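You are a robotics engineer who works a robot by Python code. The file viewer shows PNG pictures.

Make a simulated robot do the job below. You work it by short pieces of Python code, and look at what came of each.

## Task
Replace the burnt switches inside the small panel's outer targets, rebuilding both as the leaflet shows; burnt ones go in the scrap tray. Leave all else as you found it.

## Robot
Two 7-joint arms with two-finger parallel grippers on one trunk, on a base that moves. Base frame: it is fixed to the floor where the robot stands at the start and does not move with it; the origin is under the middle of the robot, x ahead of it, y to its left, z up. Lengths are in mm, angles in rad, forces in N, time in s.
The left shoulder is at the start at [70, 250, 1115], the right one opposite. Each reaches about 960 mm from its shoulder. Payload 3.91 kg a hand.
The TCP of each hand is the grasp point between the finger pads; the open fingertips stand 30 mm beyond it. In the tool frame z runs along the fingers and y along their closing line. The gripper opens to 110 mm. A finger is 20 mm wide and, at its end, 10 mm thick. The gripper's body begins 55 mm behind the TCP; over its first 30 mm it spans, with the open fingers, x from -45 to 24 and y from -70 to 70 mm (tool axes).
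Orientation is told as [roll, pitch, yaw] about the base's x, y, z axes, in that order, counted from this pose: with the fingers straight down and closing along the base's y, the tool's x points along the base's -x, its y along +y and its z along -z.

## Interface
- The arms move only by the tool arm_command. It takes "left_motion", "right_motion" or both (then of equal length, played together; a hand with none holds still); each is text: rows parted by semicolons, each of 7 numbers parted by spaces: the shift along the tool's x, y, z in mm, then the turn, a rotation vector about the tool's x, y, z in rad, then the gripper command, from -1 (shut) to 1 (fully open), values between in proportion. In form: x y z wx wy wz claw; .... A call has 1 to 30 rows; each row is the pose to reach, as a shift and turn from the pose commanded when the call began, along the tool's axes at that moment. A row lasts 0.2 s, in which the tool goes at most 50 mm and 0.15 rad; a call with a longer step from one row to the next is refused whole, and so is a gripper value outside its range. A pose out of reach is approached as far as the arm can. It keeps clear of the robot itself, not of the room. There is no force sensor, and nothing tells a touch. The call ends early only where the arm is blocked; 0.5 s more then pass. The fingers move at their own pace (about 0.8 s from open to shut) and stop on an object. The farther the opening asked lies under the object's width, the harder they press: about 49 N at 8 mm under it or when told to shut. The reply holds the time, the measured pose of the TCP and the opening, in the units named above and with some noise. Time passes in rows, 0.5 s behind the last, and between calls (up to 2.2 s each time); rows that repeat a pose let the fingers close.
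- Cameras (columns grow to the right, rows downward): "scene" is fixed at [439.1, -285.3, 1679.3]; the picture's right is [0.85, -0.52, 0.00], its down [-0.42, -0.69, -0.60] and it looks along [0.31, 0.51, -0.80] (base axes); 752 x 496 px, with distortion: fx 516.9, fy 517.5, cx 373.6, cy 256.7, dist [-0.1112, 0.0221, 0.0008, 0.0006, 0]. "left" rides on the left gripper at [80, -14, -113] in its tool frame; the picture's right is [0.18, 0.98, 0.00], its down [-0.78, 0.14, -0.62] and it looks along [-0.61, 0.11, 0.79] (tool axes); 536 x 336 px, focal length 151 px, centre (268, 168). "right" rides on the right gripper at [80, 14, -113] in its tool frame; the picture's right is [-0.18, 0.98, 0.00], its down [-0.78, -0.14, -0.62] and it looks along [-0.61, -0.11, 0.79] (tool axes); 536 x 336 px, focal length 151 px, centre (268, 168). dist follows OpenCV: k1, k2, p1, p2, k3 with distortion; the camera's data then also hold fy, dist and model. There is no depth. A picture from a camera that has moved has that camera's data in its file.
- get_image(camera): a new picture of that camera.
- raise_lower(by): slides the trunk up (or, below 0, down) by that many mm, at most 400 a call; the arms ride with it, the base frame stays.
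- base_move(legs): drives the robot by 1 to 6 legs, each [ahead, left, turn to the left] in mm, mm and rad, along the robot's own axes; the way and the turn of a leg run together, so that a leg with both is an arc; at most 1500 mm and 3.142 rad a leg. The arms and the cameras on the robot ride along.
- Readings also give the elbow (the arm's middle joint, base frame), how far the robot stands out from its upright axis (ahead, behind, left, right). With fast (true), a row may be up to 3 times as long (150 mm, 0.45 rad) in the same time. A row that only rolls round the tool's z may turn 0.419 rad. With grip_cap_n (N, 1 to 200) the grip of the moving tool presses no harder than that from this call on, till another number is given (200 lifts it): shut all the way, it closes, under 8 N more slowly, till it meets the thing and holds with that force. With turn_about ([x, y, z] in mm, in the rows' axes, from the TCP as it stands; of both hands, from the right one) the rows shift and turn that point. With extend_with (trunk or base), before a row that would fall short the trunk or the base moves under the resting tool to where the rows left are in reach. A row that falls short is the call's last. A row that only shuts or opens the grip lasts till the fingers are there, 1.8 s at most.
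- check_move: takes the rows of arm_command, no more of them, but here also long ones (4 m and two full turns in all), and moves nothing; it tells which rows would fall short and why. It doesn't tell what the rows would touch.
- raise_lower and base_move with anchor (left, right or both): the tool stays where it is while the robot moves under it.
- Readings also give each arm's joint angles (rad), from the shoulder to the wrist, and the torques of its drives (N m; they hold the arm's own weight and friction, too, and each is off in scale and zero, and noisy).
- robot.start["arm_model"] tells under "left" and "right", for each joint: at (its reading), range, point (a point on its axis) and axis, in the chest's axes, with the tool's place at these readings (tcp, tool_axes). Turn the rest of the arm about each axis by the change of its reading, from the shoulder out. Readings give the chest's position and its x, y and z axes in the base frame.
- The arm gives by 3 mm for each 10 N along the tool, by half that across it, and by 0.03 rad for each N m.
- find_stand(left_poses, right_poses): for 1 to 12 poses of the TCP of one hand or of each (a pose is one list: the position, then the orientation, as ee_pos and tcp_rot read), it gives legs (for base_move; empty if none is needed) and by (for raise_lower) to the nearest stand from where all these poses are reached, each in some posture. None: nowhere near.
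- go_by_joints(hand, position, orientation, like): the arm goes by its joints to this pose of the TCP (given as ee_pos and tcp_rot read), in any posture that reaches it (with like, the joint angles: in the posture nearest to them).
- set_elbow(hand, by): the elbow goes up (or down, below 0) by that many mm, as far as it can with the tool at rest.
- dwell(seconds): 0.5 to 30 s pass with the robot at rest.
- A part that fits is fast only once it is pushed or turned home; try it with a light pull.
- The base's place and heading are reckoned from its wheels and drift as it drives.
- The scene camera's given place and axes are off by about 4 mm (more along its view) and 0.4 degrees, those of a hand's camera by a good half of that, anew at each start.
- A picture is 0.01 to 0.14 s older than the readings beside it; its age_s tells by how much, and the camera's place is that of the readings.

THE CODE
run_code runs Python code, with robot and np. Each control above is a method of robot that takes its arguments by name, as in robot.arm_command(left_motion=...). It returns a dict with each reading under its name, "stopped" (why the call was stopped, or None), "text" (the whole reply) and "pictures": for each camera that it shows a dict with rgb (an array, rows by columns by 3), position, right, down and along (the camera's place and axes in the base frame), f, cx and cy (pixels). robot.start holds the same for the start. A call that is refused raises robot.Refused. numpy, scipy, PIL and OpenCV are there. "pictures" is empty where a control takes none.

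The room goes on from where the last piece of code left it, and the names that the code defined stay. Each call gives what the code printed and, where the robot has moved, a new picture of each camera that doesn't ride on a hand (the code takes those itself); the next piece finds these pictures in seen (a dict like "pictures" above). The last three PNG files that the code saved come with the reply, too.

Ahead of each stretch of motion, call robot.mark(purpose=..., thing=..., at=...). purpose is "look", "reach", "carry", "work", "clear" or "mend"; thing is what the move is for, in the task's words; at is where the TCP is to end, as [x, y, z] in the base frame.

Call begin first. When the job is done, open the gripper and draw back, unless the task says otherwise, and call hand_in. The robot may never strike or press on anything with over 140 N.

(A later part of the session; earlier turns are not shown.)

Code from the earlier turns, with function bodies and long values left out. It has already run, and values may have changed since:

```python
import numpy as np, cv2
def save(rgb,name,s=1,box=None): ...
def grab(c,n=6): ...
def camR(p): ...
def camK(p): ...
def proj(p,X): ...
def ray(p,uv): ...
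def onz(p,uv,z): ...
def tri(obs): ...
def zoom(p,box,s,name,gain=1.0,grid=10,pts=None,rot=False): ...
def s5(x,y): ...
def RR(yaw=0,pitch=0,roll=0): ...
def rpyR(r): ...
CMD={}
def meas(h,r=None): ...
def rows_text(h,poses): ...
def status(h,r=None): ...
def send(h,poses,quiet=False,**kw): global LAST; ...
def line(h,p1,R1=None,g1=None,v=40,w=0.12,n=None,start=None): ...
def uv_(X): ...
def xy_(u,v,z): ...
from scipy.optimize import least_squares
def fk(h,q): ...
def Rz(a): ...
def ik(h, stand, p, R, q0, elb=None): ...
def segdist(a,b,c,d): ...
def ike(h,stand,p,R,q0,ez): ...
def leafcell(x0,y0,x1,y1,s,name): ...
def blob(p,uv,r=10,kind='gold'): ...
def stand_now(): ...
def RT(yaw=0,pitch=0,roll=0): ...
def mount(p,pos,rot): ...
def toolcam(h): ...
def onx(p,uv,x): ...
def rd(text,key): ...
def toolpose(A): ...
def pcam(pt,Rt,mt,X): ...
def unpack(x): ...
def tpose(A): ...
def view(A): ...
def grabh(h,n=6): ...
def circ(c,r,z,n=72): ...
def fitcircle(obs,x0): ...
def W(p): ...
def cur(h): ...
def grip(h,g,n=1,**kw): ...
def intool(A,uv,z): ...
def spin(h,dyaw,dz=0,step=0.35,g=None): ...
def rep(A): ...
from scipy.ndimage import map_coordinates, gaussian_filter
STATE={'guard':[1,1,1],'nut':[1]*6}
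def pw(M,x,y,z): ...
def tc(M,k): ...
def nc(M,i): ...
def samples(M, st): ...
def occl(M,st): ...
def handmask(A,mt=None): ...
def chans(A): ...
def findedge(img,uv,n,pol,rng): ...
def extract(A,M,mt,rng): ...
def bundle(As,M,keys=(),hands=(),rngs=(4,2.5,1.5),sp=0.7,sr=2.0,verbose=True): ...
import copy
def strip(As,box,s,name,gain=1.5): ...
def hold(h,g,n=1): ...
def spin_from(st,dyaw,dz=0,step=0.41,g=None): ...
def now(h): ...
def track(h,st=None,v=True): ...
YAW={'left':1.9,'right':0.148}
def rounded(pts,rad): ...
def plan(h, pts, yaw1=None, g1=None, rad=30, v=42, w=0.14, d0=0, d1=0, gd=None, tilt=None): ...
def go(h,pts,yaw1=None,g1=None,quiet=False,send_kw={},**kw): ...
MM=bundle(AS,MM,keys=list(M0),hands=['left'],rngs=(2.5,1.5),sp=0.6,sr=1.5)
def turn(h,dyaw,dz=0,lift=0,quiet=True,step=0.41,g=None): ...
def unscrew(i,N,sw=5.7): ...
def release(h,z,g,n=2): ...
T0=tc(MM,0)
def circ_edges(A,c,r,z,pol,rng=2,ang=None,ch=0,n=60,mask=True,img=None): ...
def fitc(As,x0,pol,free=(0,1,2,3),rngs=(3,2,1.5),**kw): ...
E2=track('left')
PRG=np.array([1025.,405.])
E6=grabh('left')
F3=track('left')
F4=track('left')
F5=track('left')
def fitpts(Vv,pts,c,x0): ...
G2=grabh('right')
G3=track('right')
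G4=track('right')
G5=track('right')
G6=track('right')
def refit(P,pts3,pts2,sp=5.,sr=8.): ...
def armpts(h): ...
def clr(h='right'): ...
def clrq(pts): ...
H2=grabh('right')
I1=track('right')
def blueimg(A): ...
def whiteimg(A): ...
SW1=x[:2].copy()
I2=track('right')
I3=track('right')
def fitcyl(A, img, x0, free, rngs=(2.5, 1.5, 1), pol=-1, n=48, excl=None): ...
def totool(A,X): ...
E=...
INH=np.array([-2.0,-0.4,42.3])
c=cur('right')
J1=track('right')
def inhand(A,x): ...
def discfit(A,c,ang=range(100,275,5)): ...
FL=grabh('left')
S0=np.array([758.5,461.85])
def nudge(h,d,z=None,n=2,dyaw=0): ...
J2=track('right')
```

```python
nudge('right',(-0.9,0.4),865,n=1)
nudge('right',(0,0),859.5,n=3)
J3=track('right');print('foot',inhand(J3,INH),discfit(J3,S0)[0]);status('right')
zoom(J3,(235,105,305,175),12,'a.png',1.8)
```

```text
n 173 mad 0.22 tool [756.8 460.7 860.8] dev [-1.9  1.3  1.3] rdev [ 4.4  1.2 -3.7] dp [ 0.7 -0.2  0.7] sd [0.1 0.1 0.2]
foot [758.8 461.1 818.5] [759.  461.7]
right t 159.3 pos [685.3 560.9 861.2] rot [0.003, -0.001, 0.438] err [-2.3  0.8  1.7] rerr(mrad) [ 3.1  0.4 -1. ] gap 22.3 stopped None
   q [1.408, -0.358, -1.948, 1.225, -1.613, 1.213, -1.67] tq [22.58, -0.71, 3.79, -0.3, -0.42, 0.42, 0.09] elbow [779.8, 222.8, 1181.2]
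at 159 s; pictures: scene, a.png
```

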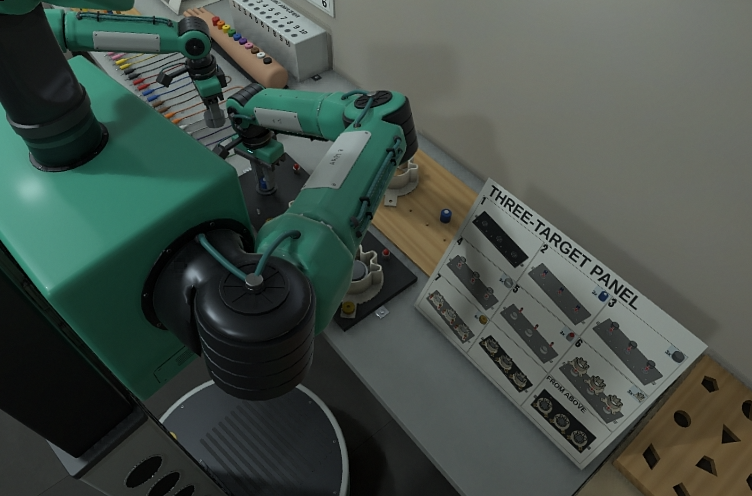

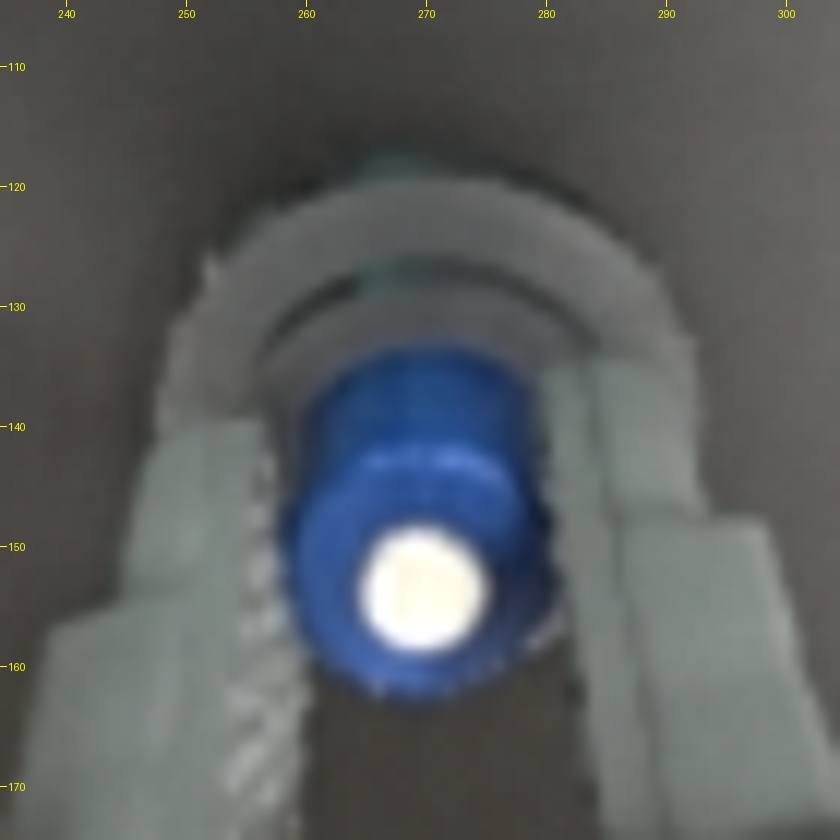

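```python
robot.mark(purpose='work',thing='new switch, left target',at=W([756.5,461.5,854]).tolist())
nudge('right',(0,0.3),849,n=4)
J4=track('right');print('foot',inhand(J4,INH));status('right')
x2,m,Es=fitc([J4],[*S0,837,5.2],-1,free=(0,1,3),img=whiteimg(J4),n=24,rngs=(2,1.5,1),mask=False);print('plunger at z837',x2)
strip([G4,J4],(235,110,305,180),9,'a.png',1.6)
```

```text
n 166 mad 0.18 tool [757.  461.2 856.6] dev [-1.6  1.5  7.6] rdev [ 0.7  1.2 -3.9] dp [ 1.  -0.1  1.4] sd [0.1 0.1 0.2]
foot [759.  461.4 814.3]
right t 160.4 pos [685.  561.6 856. ] rot [0.0, 0.001, 0.433] err [-2.6  1.2  7. ] rerr(mrad) [-0.4  0.9 -6. ] gap 22.4 stopped None
   q [1.4, -0.367, -1.953, 1.206, -1.614, 1.213, -1.677] tq [14.47, 0.68, -0.64, -1.38, -0.32, -0.34, -0.02] elbow [777.6, 224.4, 1178.5]
plunger at z837 [760.8 461.6 837.    5.3]
at 160 s; pictures: scene, a.png
```

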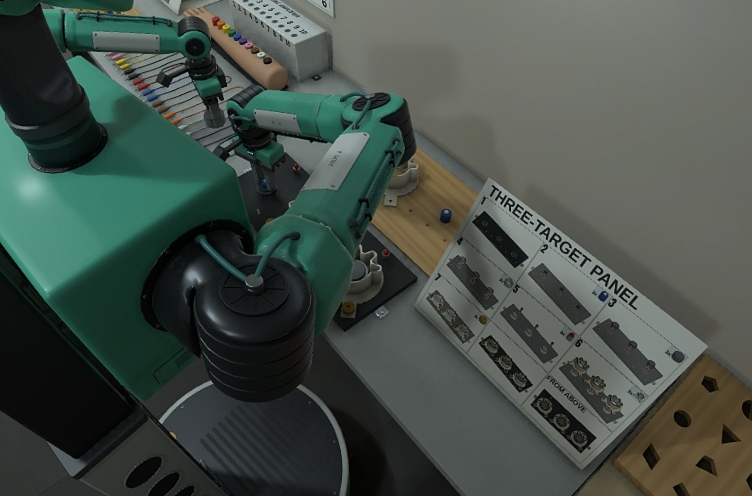

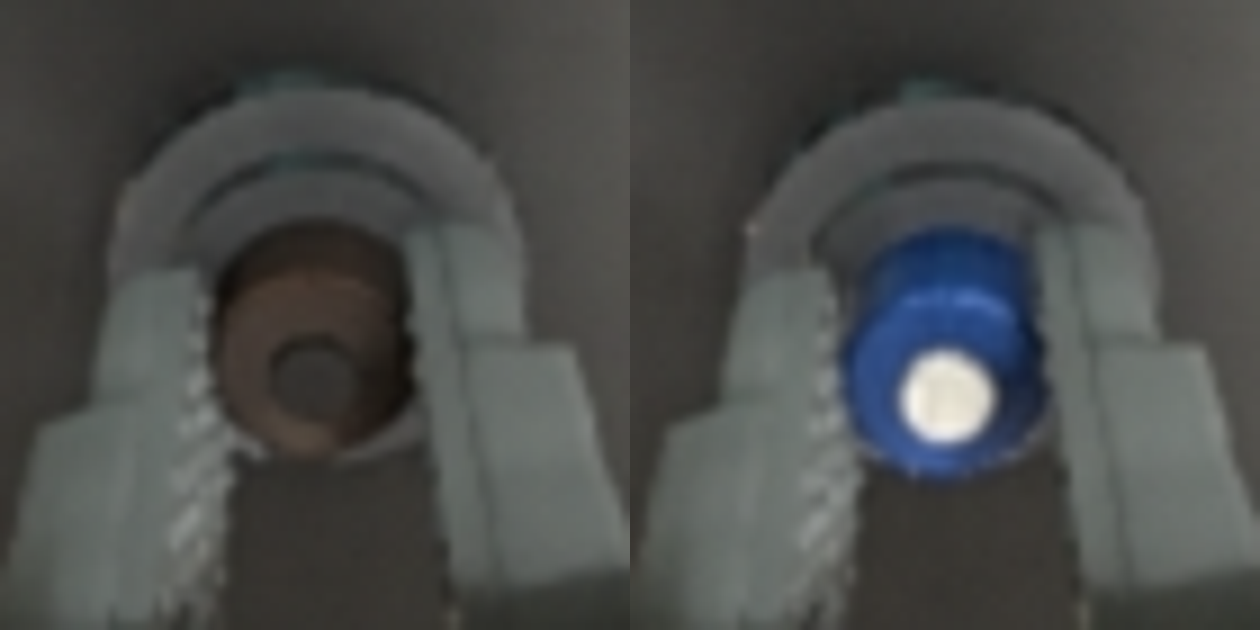

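```python
nudge('right',(0,0),844,n=2)
J5=track('right');print('foot',inhand(J5,INH));status('right')
x2,m,Es=fitc([J5],[*S0,837,5.2],-1,free=(0,1,3),img=whiteimg(J5),n=24,rngs=(2,1.5,1),mask=False);print('plunger at z837',x2)
strip([G4,J5],(235,110,305,180),9,'a.png',1.6)
```

```text
n 172 mad 0.21 tool [757.1 461.2 856.5] dev [-1.5  1.6 12.5] rdev [ 0.5  0.9 -4. ] dp [ 1.1 -0.1  1.4] sd [0.1 0.2 0.2]
foot [759.1 461.5 814.2]
right t 161.2 pos [685.  561.6 856. ] rot [0.0, 0.001, 0.433] err [-2.6  1.2 12. ] rerr(mrad) [-0.4  0.9 -6. ] gap 22.4 stopped None
   q [1.396, -0.368, -1.953, 1.197, -1.613, 1.215, -1.684] tq [11.77, -0.42, -1.81, -1.57, -0.56, -1.29, 0.02] elbow [774.0, 225.7, 1175.8]
plunger at z837 [760.8 461.6 837.    5.4]
at 161 s; pictures: scene, a.png
```

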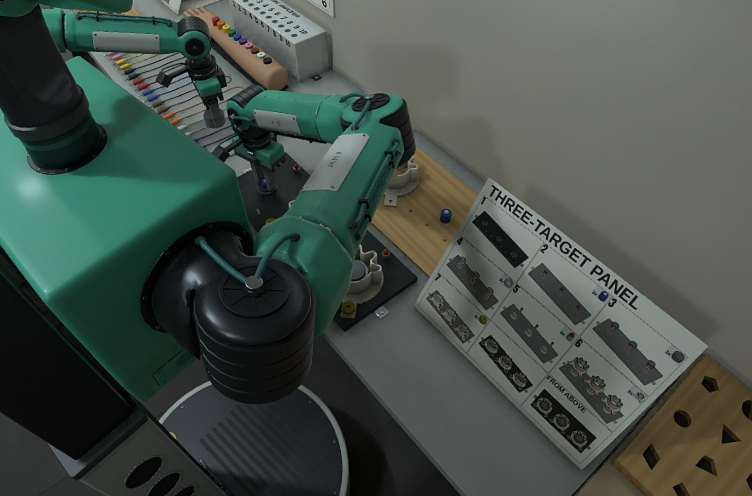

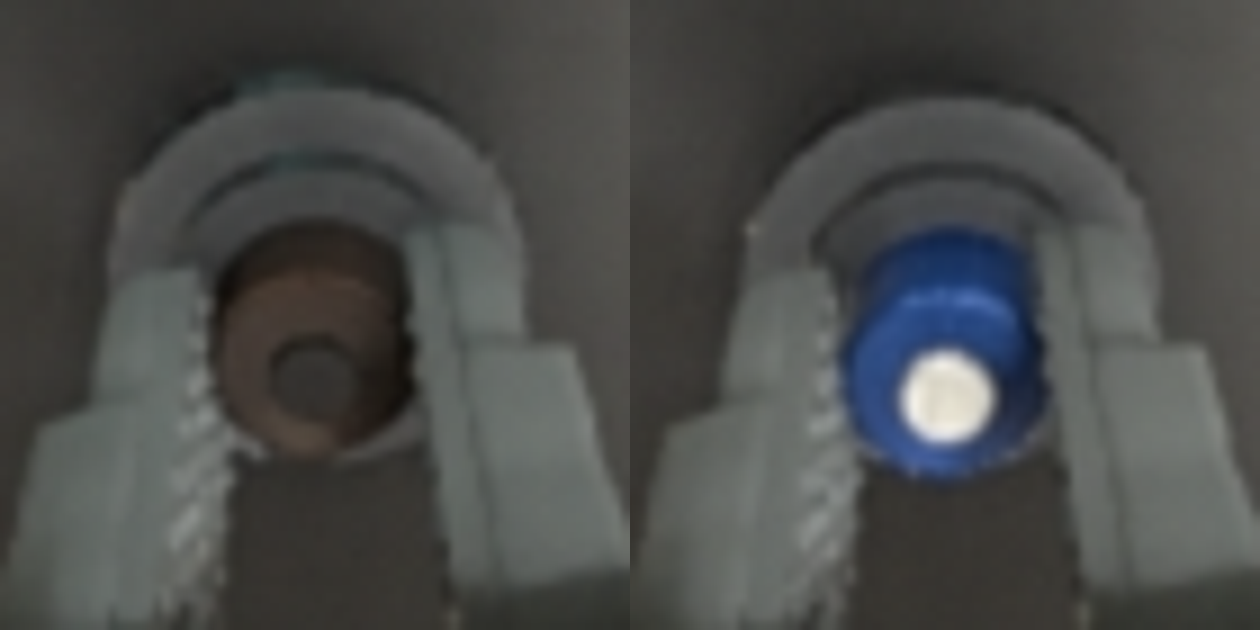

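```python
FL=grabh('left');FL['st']=copy.deepcopy(STATE);bundle([FL],MM)
p,R=tpose(J5)
tips=[p+R@np.array([x,y,z]) for z in (30,) for x in(-10,10) for y in (11.2,21.2)]
zoom(FL,(85,95,150,150),16,'b.png',2.2,pts=proj(view(FL),tips))
nudge('right',(0,0),855,n=2)
J6=track('right');status('right')
```

```text
n 123 mad 0.13 tool [756.5 678.2 916.6] dev [-0.4 -1.8  1.6] rdev [-0.9  0.1  1.8] dp [0.5 0.4 0.2] sd [0.3 0.3 0.5]
n 163 mad 0.18 tool [757.  461.1 856.6] dev [-1.6  1.4  1.6] rdev [ 1.3  1.3 -3.7] dp [ 1.1 -0.1  1.5] sd [0.1 0.1 0.2]
right t 162.1 pos [685.  561.5 856. ] rot [0.0, 0.001, 0.433] err [-2.6  1.1  1. ] rerr(mrad) [-0.4  0.9 -6. ] gap 22.3 stopped None
   q [1.401, -0.363, -1.953, 1.215, -1.616, 1.213, -1.672] tq [20.56, -1.19, 3.17, 0.23, -0.16, -0.2, 0.04] elbow [779.5, 223.8, 1177.3]
at 162 s; pictures: scene, b.png
```

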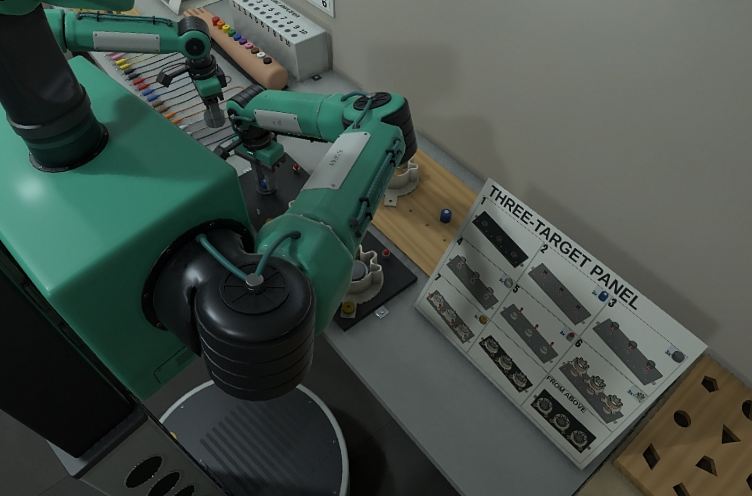

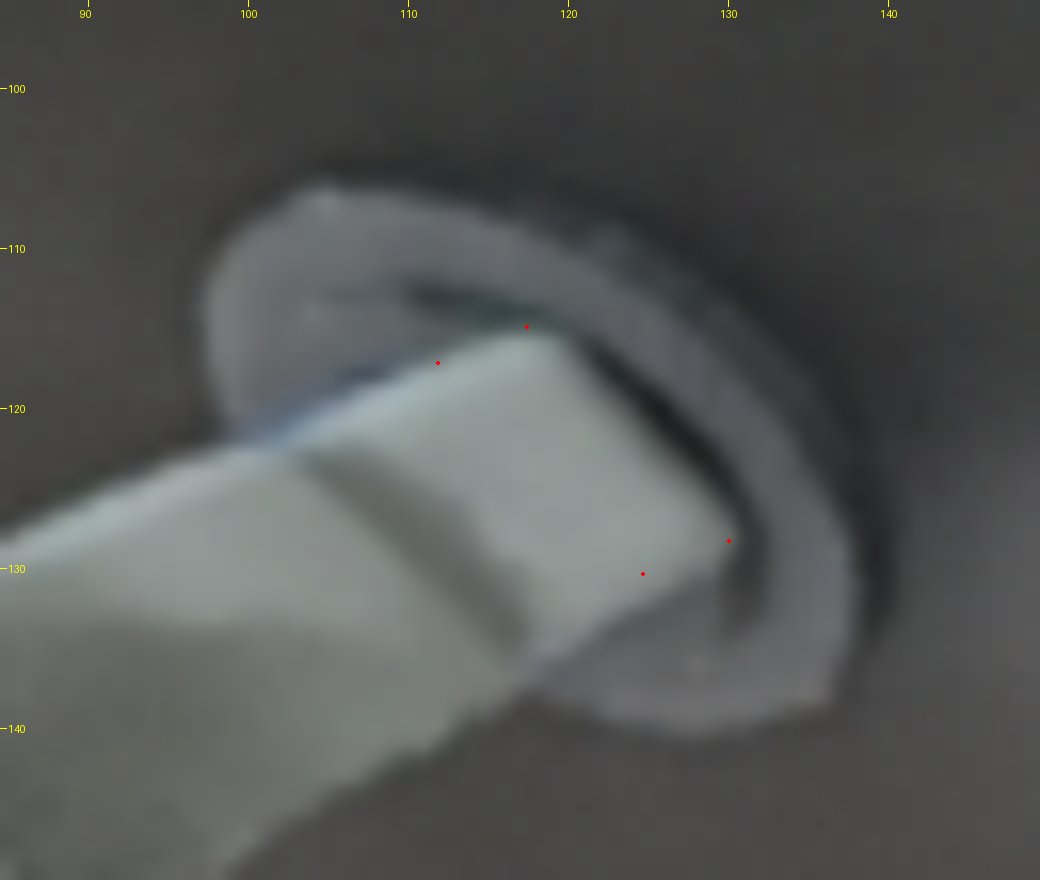

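```python
nudge('right',(0,0),858.3,n=2)
J7=track('right');status('right')
x2,m,Es=fitc([J7],[*S0,837,5.2],-1,free=(0,1,3),img=whiteimg(J7),n=24,rngs=(2,1.5,1),mask=False);print('plunger at z837',x2)
strip([J6,J7],(235,110,305,180),9,'a.png',1.6)
```

```text
n 167 mad 0.18 tool [756.9 460.8 859.2] dev [-1.7  1.1  0.9] rdev [ 4.2  2.4 -3.7] dp [0.7 0.4 1. ] sd [0.1 0.1 0.2]
right t 162.7 pos [685.1 560.5 858.4] rot [0.002, 0.0, 0.434] err [-2.5  0.1  0.1] rerr(mrad) [ 1.8  0.8 -5. ] gap 22.3 stopped None
   q [1.405, -0.36, -1.95, 1.222, -1.613, 1.213, -1.672] tq [22.46, -0.61, 3.89, -0.86, -0.34, 0.32, 0.01] elbow [778.7, 222.3, 1179.4]
plunger at z837 [762.3 461.6 837.    5.4]
at 163 s; pictures: scene, a.png
```

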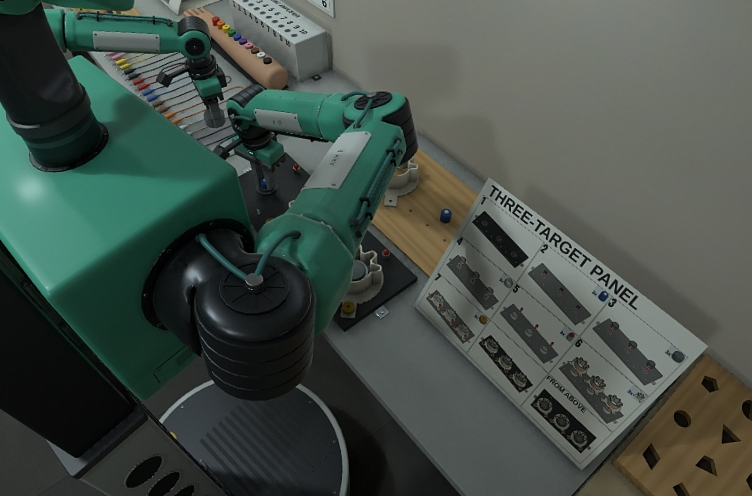

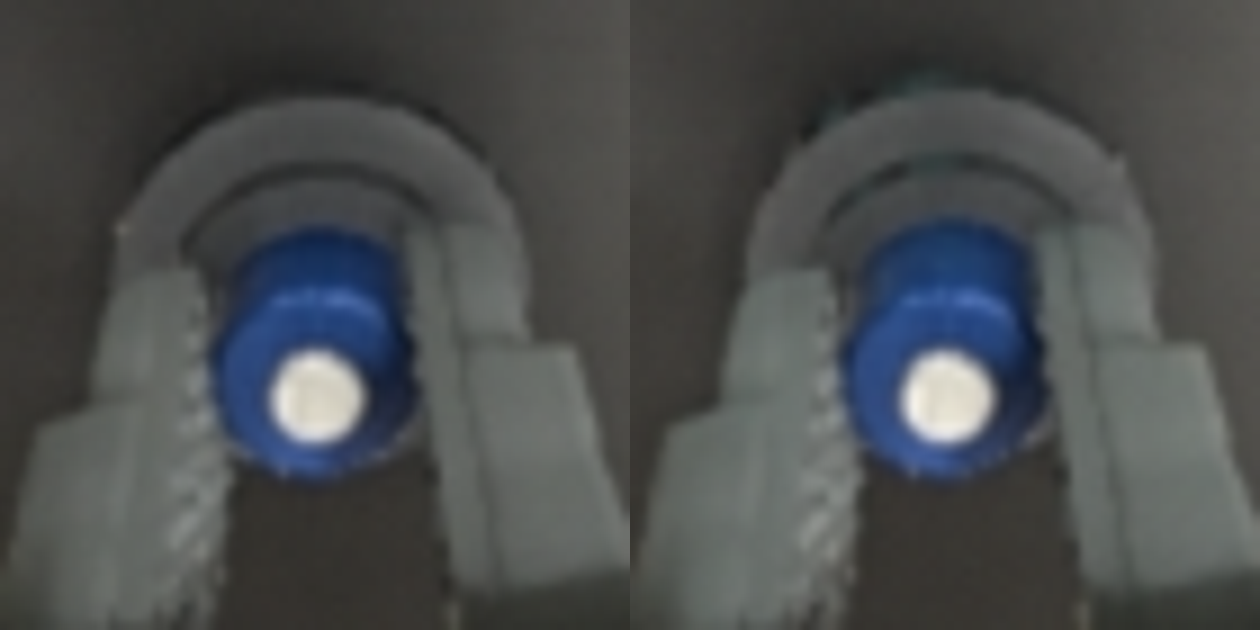

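```python
np.set_printoptions(precision=2)
def axis_z(A,uv,c):
    Vv=view(A);d=ray(Vv,[uv])[0];o=Vv['position'];t=((c-o[:2])@d[:2])/(d[:2]@d[:2]);X=o+t*d;return X[2],np.linalg.norm(X[:2]-c)
def rb(A): return gaussian_filter(A['rgb'][...,0]-A['rgb'][...,2],.5)
for A in (G2,G3,G4):
    c=discfit(A,S0)[0]
    x2,m,Es=fitc([A],[*S0,837,5.4],1,free=(0,1,3),img=rb(A)*3,n=24,rngs=(2,1.5,1),mask=False)
    uv=proj(view(A),[x2[:3]])[0];print('burnt',c,x2,uv,axis_z(A,uv,c),tpose(A)[0])
for A in (J4,J6,J7):
    c=discfit(A,S0)[0]
    x2,m,Es=fitc([A],[*S0,839,5.4],-1,free=(0,1,3),img=whiteimg(A),n=24,rngs=(2,1.5,1),mask=False)
    uv=proj(view(A),[x2[:3]])[0];print('new',c,x2,uv,axis_z(A,uv,c),tpose(A)[0])
# collar and bore from the empty socket
FE=[A for A in (G6,) ]
print('collar',fitc([J2,J3,G5],[*S0,822,17.5],-1,free=(2,3),ang=list(range(150,245,5)),rngs=(1.5,1))[:2])
np.set_printoptions(precision=1)
strip([H2,G4,J4,J2],(250,122,290,168),10,'a.png',2.0)
```

```text
burnt [758.89 461.88] [758.56 461.93 837.     5.13] [272.17 134.75] (np.float64(836.3240894496624), np.float64(0.10723153369526862)) [757.03 458.72 896.55]
burnt [759.04 461.92] [758.8  461.88 837.     5.22] [270.93 151.26] (np.float64(836.5977044376532), np.float64(0.0069447852241811955)) [758.26 460.74 856.66]
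burnt [758.98 461.94] [759.11 461.77 837.     5.4 ] [269.7  151.56] (np.float64(837.1770359322902), np.float64(0.19345173825241554)) [758.1  461.76 856.61]
new [759.01 461.89] [759.55 461.41 839.     5.25] [269.75 153.97] (np.float64(839.7332401362307), np.float64(0.5489365242713914)) [757.04 461.19 856.58]
new [759.02 461.89] [759.54 461.39 839.     5.27] [269.76 153.95] (np.float64(839.7119349671648), np.float64(0.5680997378080894)) [757.04 461.15 856.61]
new [758.99 461.78] [761.05 461.37 839.     5.35] [269.76 153.99] (np.float64(842.13214573498), np.float64(0.6965161633543491)) [756.91 460.84 859.17]
collar (array([758.5 , 461.85, 823.69,  18.07]), np.float64(0.06416259060859986))
at 163 s; pictures: a.png
```

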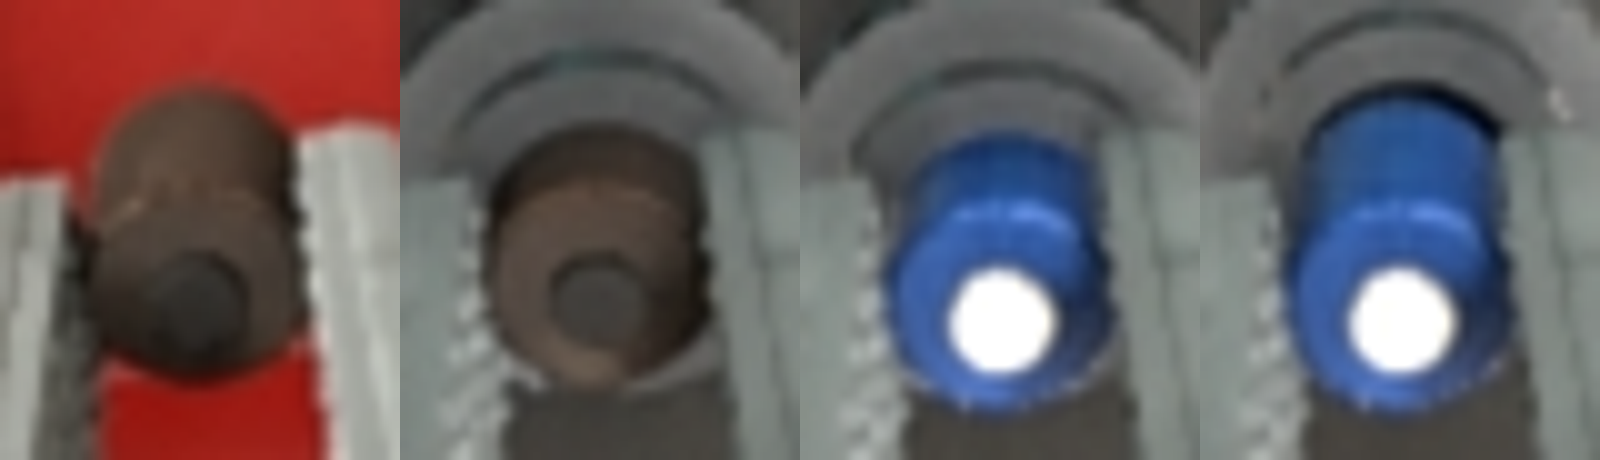

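```python
robot.mark(purpose='work',thing='new switch, left target',at=W([757,461.5,858]).tolist())
def plz(A,S=None):
    S=S0 if S is None else S
    c=discfit(A,S)[0]
    x2,m,Es=fitc([A],[*S,838.5,5.3],-1,free=(0,1,3),img=whiteimg(A),n=24,rngs=(3,1.5,1),mask=False)
    uv=proj(view(A),[x2[:3]])[0];z=axis_z(A,uv,c);print('   plunger z %.2f off %.2f'%z,'socket',c.round(2),'tool z %.2f'%tpose(A)[0][2]);return z[0]
nudge('right',(0,0),856,n=1)
grip('right',31,quiet=True)
nudge('right',(1.5,0),860.3,n=1)
J8=track('right');plz(J8)
grip('right',0,quiet=True)
J9=track('right');plz(J9)
nudge('right',(0,0),851,n=3)
J10=track('right');plz(J10);status('right')
strip([J8,J9,J10],(240,112,300,172),8,'a.png',1.6)
```

```text
n 178 mad 0.19 tool [758.9 460.2 862.4] dev [-1.2  0.5  2.1] rdev [ 2.3  2.2 -4.7] dp [ 0.6 -0.3  1.8] sd [0.1 0.1 0.2]
   plunger z 839.07 off 0.08 socket [758.9 462. ] tool z 862.41
n 185 mad 0.22 tool [757.7 460.8 862.8] dev [-2.4  1.1  2.5] rdev [ 3.8  2.7 -4.1] dp [ 0.7 -0.2  1.6] sd [0.1 0.1 0.2]
   plunger z 838.04 off 1.02 socket [759.  461.9] tool z 862.79
n 182 mad 0.22 tool [757.8 461.3 862.2] dev [-2.3  1.6 11.2] rdev [ 0.9  2.4 -4.1] dp [0.5 0.1 1.6] sd [0.1 0.2 0.2]
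   plunger z 837.58 off 0.80 socket [759. 462.] tool z 862.16
right t 165.8 pos [685.8 561.  860.9] rot [0.001, 0.002, 0.434] err [-3.3  0.4  9.9] rerr(mrad) [ 0.1  2.2 -5. ] gap 22.5 stopped None
   q [1.407, -0.363, -1.946, 1.21, -1.607, 1.22, -1.682] tq [14.62, -0.37, -0.88, -1.42, -0.47, -0.47, 0.03] elbow [777.3, 224.7, 1178.4]
at 166 s; pictures: scene, a.png
```

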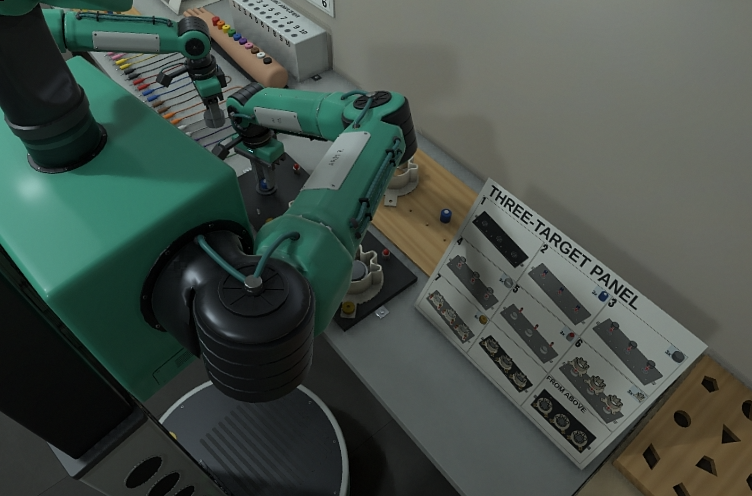

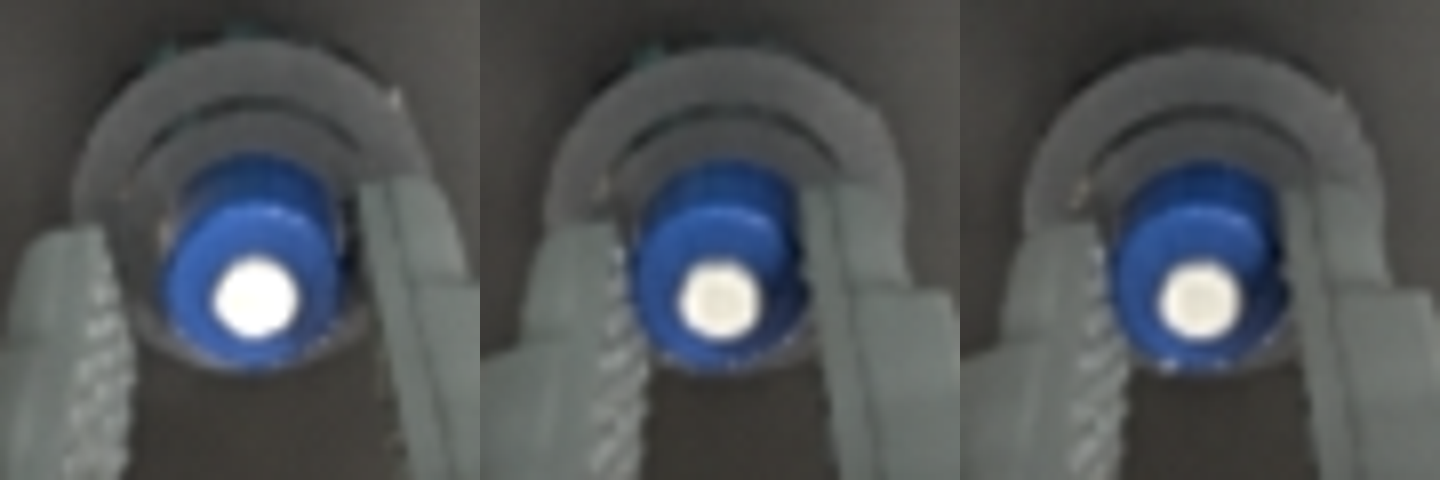

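```python
nudge('right',(0,0),863,n=4)
J11=track('right');plz(J11);status('right')
strip([J10,J11],(240,112,300,172),8,'a.png',1.6)
```

```text
n 187 mad 0.20 tool [758.6 461.6 864.4] dev [-1.5  1.9  1.4] rdev [ 2.   6.1 -4.4] dp [ 0.2 -0.4  0.9] sd [0.1 0.1 0.2]
   plunger z 841.02 off 0.52 socket [759.  461.9] tool z 864.39
right t 167.1 pos [687.6 562.  864.2] rot [0.003, 0.004, 0.434] err [-1.5  1.4  1.2] rerr(mrad) [ 1.   4.9 -5. ] gap 22.4 stopped None
   q [1.412, -0.358, -1.941, 1.222, -1.606, 1.22, -1.679] tq [24.06, 0.09, 3.93, -1.24, -0.48, 0.45, 0.02] elbow [779.9, 222.7, 1183.1]
at 167 s; pictures: scene, a.png
```

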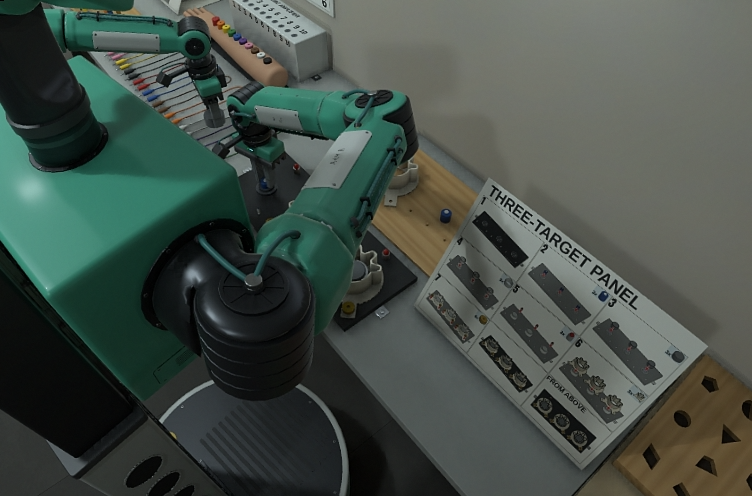

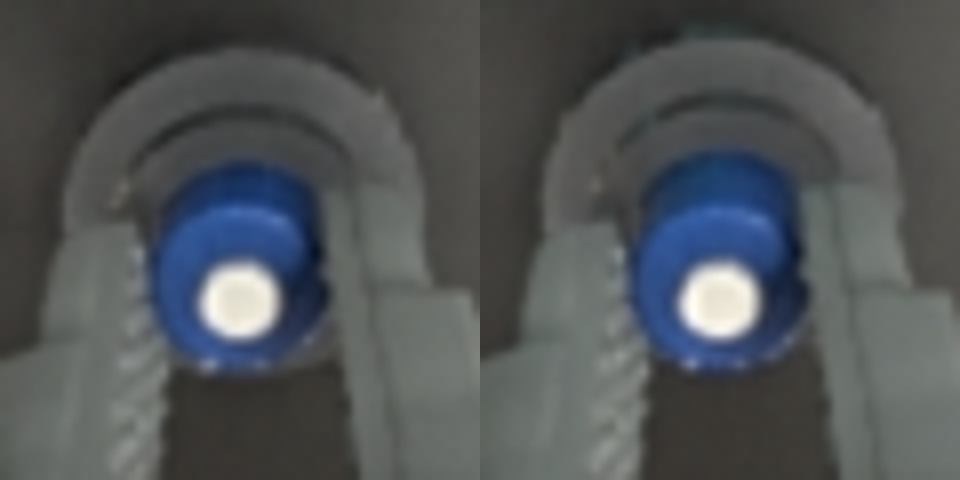

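```python
robot.mark(purpose='work',thing='new switch, left target',at=W([757.5,461.5,862]).tolist())
INH2=totool(J10,[759.0,461.9,813.5]);print(INH2)
nudge('right',(0,0),875.5,n=3)
J12=track('right');print('foot',inhand(J12,INH2))
zoom(J12,(235,105,305,175),10,'a.png',1.8,pts=proj(view(J12),circ(S0,12.3,823.5,24)))
```

```text
[-1.4  0.1 48.7]
n 223 mad 0.24 tool [759.  460.5 876.5] dev [-1.1  0.8  1. ] rdev [ 0.9  1.8 -5.2] dp [0.5 0.2 0.9] sd [0.1 0.1 0.2]
foot [760.2 461.  827.9]
at 168 s; pictures: scene, a.png
```

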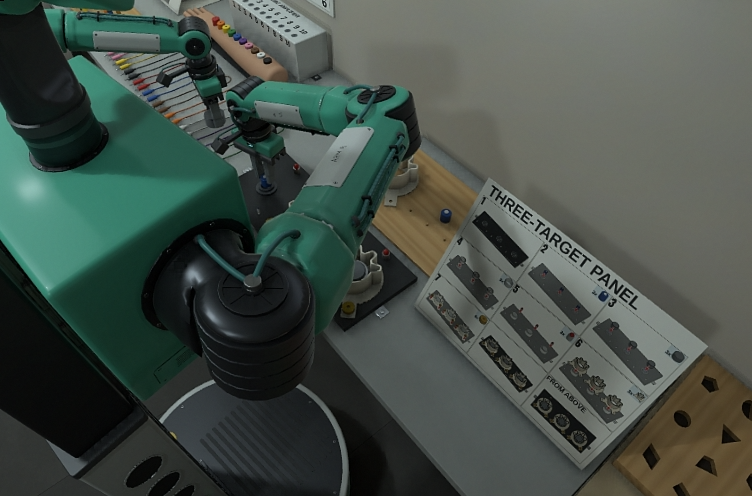

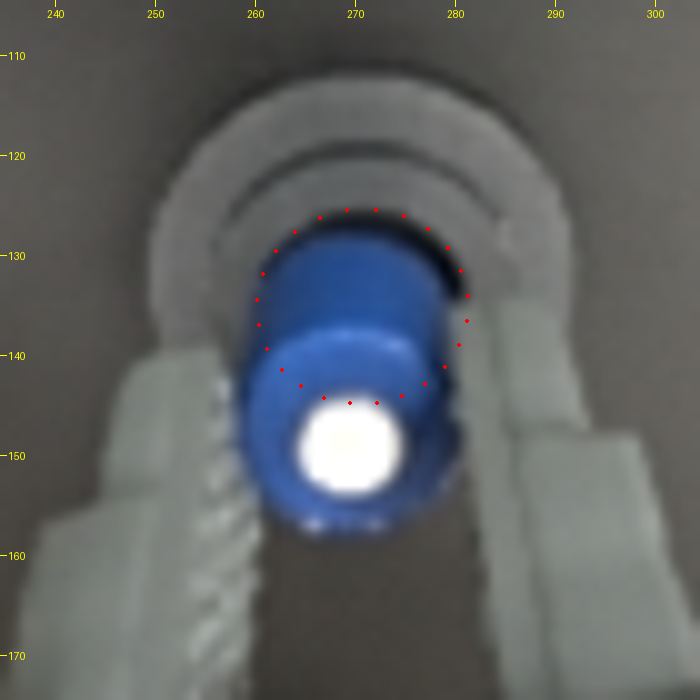

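```python
nudge('right',(-0.9,0.9),871,n=2)
nudge('right',(0,0),859.5,n=4)
J13=track('right');plz(J13);status('right')
if tpose(J13)[0][2]<868:
    nudge('right',(0,0),851,n=3)
    J14=track('right');plz(J14);status('right')
    nudge('right',(0,0),861.3,n=4)
    J15=track('right');plz(J15);status('right')
```

```text
n 180 mad 0.23 tool [757.  462.  862.5] dev [-2.2  1.4  3. ] rdev [ 1.7  2.8 -4.3] dp [-0.2 -0.3  0.4] sd [0.1 0.1 0.2]
   plunger z 836.54 off 0.22 socket [759.  461.8] tool z 862.49
right t 170.2 pos [684.9 563.1 862. ] rot [0.002, 0.002, 0.434] err [-3.2  1.8  2.5] rerr(mrad) [ 1.   2.7 -5. ] gap 22.4 stopped None
   q [1.407, -0.363, -1.944, 1.215, -1.607, 1.22, -1.677] tq [20.29, -1.44, 2.72, -0.97, -0.39, -0.24, 0.03] elbow [774.0, 224.1, 1179.3]
n 187 mad 0.20 tool [756.9 462.3 862.2] dev [-2.3  1.7 11.2] rdev [-0.2  0.4 -4.9] dp [ 0.6 -0.5  0.9] sd [0.1 0.1 0.2]
   plunger z 836.37 off 0.54 socket [759.1 461.7] tool z 862.25
right t 170.9 pos [684.8 563.3 861.8] rot [-0.001, 0.002, 0.434] err [-3.3  2.  10.8] rerr(mrad) [-1.8  1.4 -5. ] gap 22.5 stopped None
   q [1.405, -0.368, -1.946, 1.204, -1.607, 1.223, -1.681] tq [13.56, -1.51, -0.46, -0.92, -0.43, -1.33, 0.04] elbow [778.0, 225.2, 1180.1]
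n 181 mad 0.19 tool [756.8 462.3 862.4] dev [-2.4  1.7  1.1] rdev [ 0.9  2.8 -4.2] dp [ 0.6 -0.4  1.2] sd [0.1 0.1 0.2]
   plunger z 836.40 off 0.57 socket [759.  461.8] tool z 862.42
right t 172.1 pos [684.7 563.3 862.1] rot [0.003, 0.002, 0.434] err [-3.4  2.   0.8] rerr(mrad) [ 1.9  3.1 -5. ] gap 22.4 stopped None
   q [1.41, -0.363, -1.944, 1.22, -1.609, 1.22, -1.672] tq [21.55, -1.6, 3.84, 0.5, -0.19, -0.36, 0.07] elbow [777.2, 223.3, 1182.4]
at 172 s; pictures: scene
```

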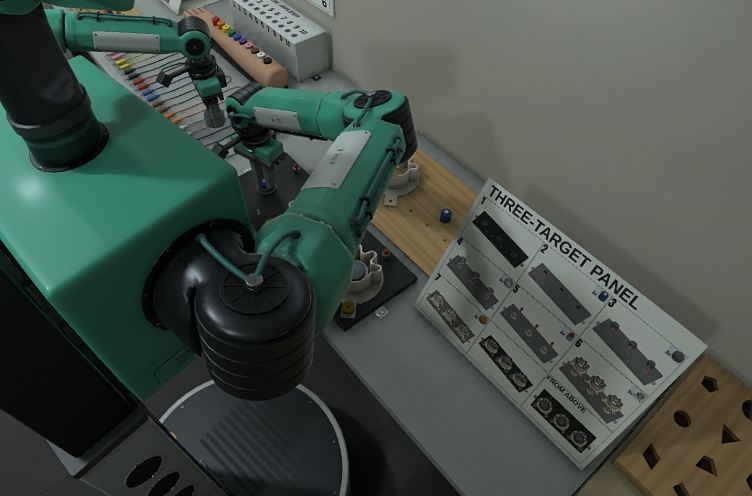

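```python
robot.mark(purpose='clear',thing='new switch, left target',at=W([760,-230,1030]).tolist())
grip('right',36,quiet=True)
c=cur('right')
rows,y=plan('right',[(c[0],c[1],1000),(780,100,1030),(760,-230,1030)],rad=[(70,90),(100,100)],v=48)
print(robot.check_move(right_motion=rows_text('right',rows))['text'])
send('right',rows);clr()
FL=grabh('left');FL['st']=copy.deepcopy(STATE);bundle([FL],MM)
print(onz(view(F5),[(105.5,130)],837.5))
x2,m,Es=fitc([FL],[*S0,837.5,5.3],-1,free=(0,1,3),img=whiteimg(FL),n=24,rngs=(3,1.5,1),mask=False);print(x2)
strip([F5,FL],(85,95,150,150),10,'a.png',1.8)
```

```text
every row is in reach
right t 177.7 pos [ 782.9 -121.  1029.9] rot [0.003, 0.003, 0.434] err [-1.6  1.5 -0.1] rerr(mrad) [ 1.5  4.  -5. ] gap 36.4 stopped None
   q [1.908, 1.696, -1.983, 2.393, -1.655, 1.548, -2.583] tq [6.95, -4.18, 3.34, 0.2, -0.23, -0.2, 0.1] elbow [563.2, -422.9, 1233.5]
   forearm-leaflet 258.0 elbow [ 497.4 -497.7 1229.8] wrist [ 755.4 -231.9 1220.6] fk tcp [ 755.4 -231.4 1030.6] slope 1.0
n 156 mad 0.15 tool [757.3 678.  916.5] dev [ 0.3 -2.   1.5] rdev [1.6 0.2 2.6] dp [ 0.2  0.8 -0.1] sd [0.3 0.2 0.5]
[[757.9 462.2 837.5]]
[757.6 462.1 837.5   5.2]
at 178 s; pictures: scene, a.png
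```

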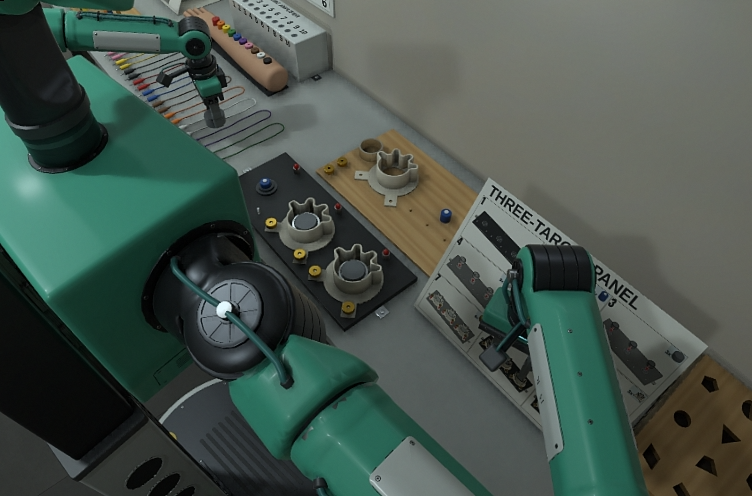

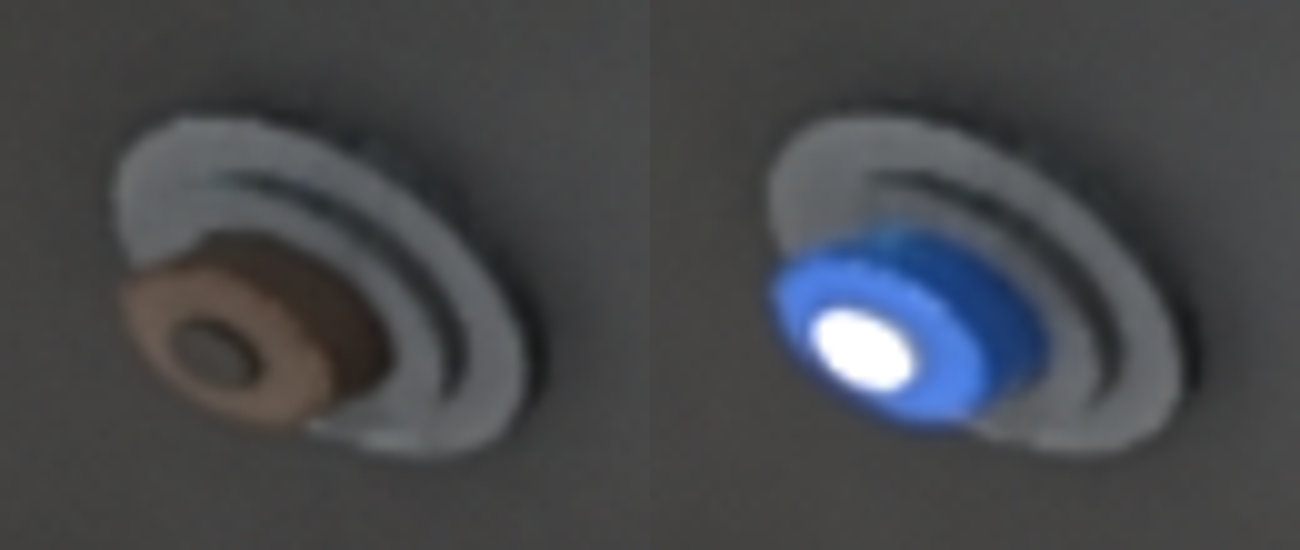

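```python
robot.mark(purpose='carry',thing='left target, cap',at=W([*T0,857]).tolist())
CAPP=tpose(F3)[0].copy();print(CAPP)
go('left',[(757,461.6,915),(757,461.6,882)],yaw1=-1.57,rad=[(40,25)],d1=35,w=0.2)
K1=track('left')
strip([F4,K1],(210,100,325,190),6,'a.png',1.5)
```

```text
[757.2 460.4 856.8]
left t 180.9 pos [687.  562.4 884.3] rot [0.004, -0.003, -1.433] err [1.3 0.4 2.3] rerr(mrad) [-2.4 -4.4 -2. ] gap 48.9 stopped None
   q [1.105, 1.031, -1.534, 2.142, 1.166, -1.391, -0.578] tq [17.48, 8.57, 6.22, 5.08, -0.18, 0.2, 0.07] elbow [432.2, 819.2, 1146.5]
n 103 mad 0.07 tool [757.8 460.9 884. ] dev [ 0.8 -0.7  2. ] rdev [-3.  -3.3 -0.7] dp [ 0.1 -0.7 -0. ] sd [0.2 0.2 0.2]
at 181 s; pictures: scene, a.png
```

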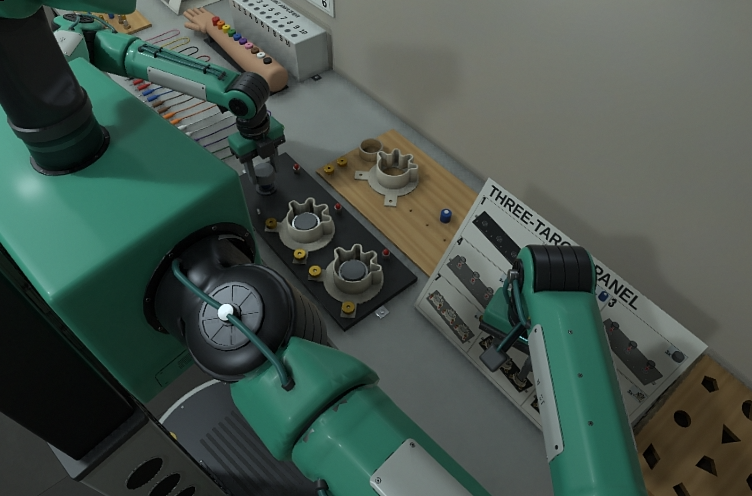

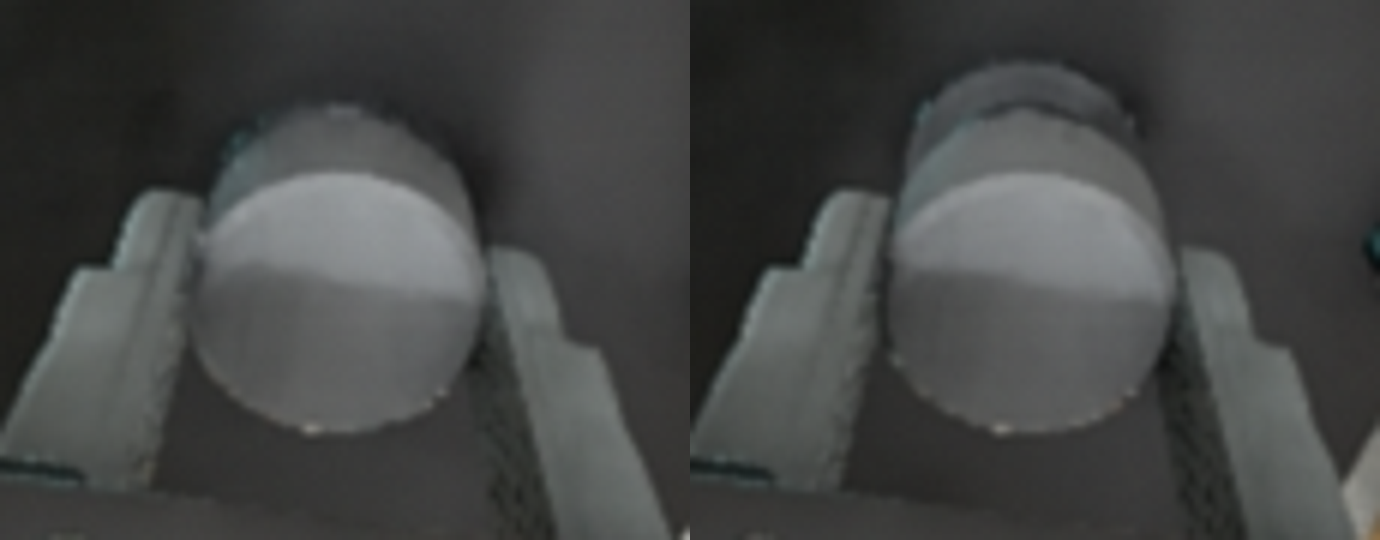

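```python
nudge('left',(-0.4,-0.3),861,n=4)
K2=track('left')
if tpose(K2)[0][2]<865:
    robot.mark(purpose='work',thing='left target, cap',at=W([*T0,857]).tolist())
    nudge('left',(0,0),851,n=3)
    K3=track('left');status('left')
    strip([F3,K3],(210,100,325,190),6,'a.png',1.5)
```

```text
n 103 mad 0.06 tool [755.6 461.2 861.9] dev [-1.  -0.1  0.9] rdev [-3.8 -3.4 -0.4] dp [-0.2 -0.4  0.1] sd [0.2 0.1 0.2]
n 102 mad 0.08 tool [757.  460.  856.9] dev [ 0.4 -1.3  5.9] rdev [ 3.7  2.2 -0.2] dp [-0.3 -0.5  0. ] sd [0.2 0.1 0.2]
left t 183.0 pos [686.7 561.5 856.6] rot [-0.001, 0.005, -1.43] err [ 1.3 -0.2  5.6] rerr(mrad) [4.8 1.7 1. ] gap 48.9 stopped None
   q [1.07, 1.007, -1.571, 2.096, 1.119, -1.349, -0.576] tq [12.1, 7.25, 3.67, 3.47, 0.01, 0.69, 0.0] elbow [435.1, 822.1, 1138.0]
at 183 s; pictures: scene, a.png
```

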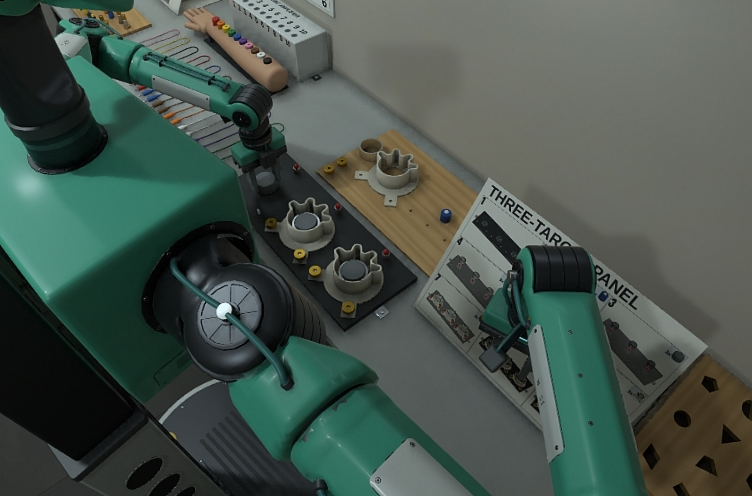

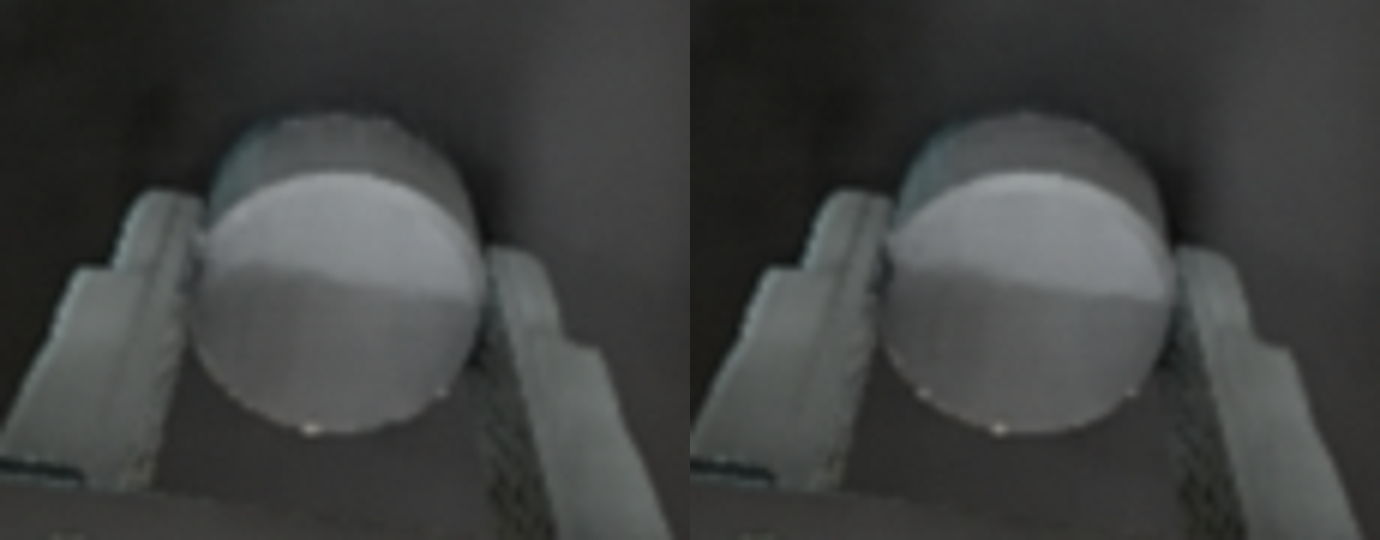

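```python
robot.mark(purpose='clear',thing='left target, cap',at=W([*T0,920]).tolist())
release('left',855.5,62)
robot.mark(purpose='reach',thing='left target, ring',at=W([*PRG,846]).tolist())
c=cur('left')
go('left',[(c[0],c[1],925),(1025,404,925),(1025,404,846)],g1=74,rad=[(35,40),(35,40)],gd=(60,200))
L1=grabh('left');rep(L1)
x,m,Es=fitc([L1],[1025,404,835.2,29.6],0,free=(0,1,3),mask=False);print(x,m,totool(L1,x[:3]))
x,m,Es=fitc([E6],[1025,404,835.2,29.6],0,free=(0,1,3),mask=False);print(x,m,totool(E6,x[:3]))
strip([E2,L1],(210,100,325,190),6,'a.png',1.3)
```

```text
left t 186.6 pos [960.4 542.4 847.4] rot [0.0, -0.001, -1.431] err [1.3 0.3 1.4] rerr(mrad) [-1.  -0.1 -0. ] gap 73.6 stopped None
   q [1.197, 0.433, -1.48, 1.176, 1.283, -1.375, -0.96] tq [31.25, 3.71, 7.46, 3.78, -0.29, 0.24, -0.02] elbow [621.7, 687.2, 1116.7]
   tool [1025.5  404.4  847.6] dev [0.5 0.4 1.6] rdev [-1.   0.1  0.7]
[1025.   403.2  835.2   29.5] 0.11381273809067238 [-1.2 -0.5 12.4]
[1024.2  403.1  835.2   29.6] 0.12825294566340517 [-1.1 -0.7  8. ]
at 187 s; pictures: scene, a.png
```

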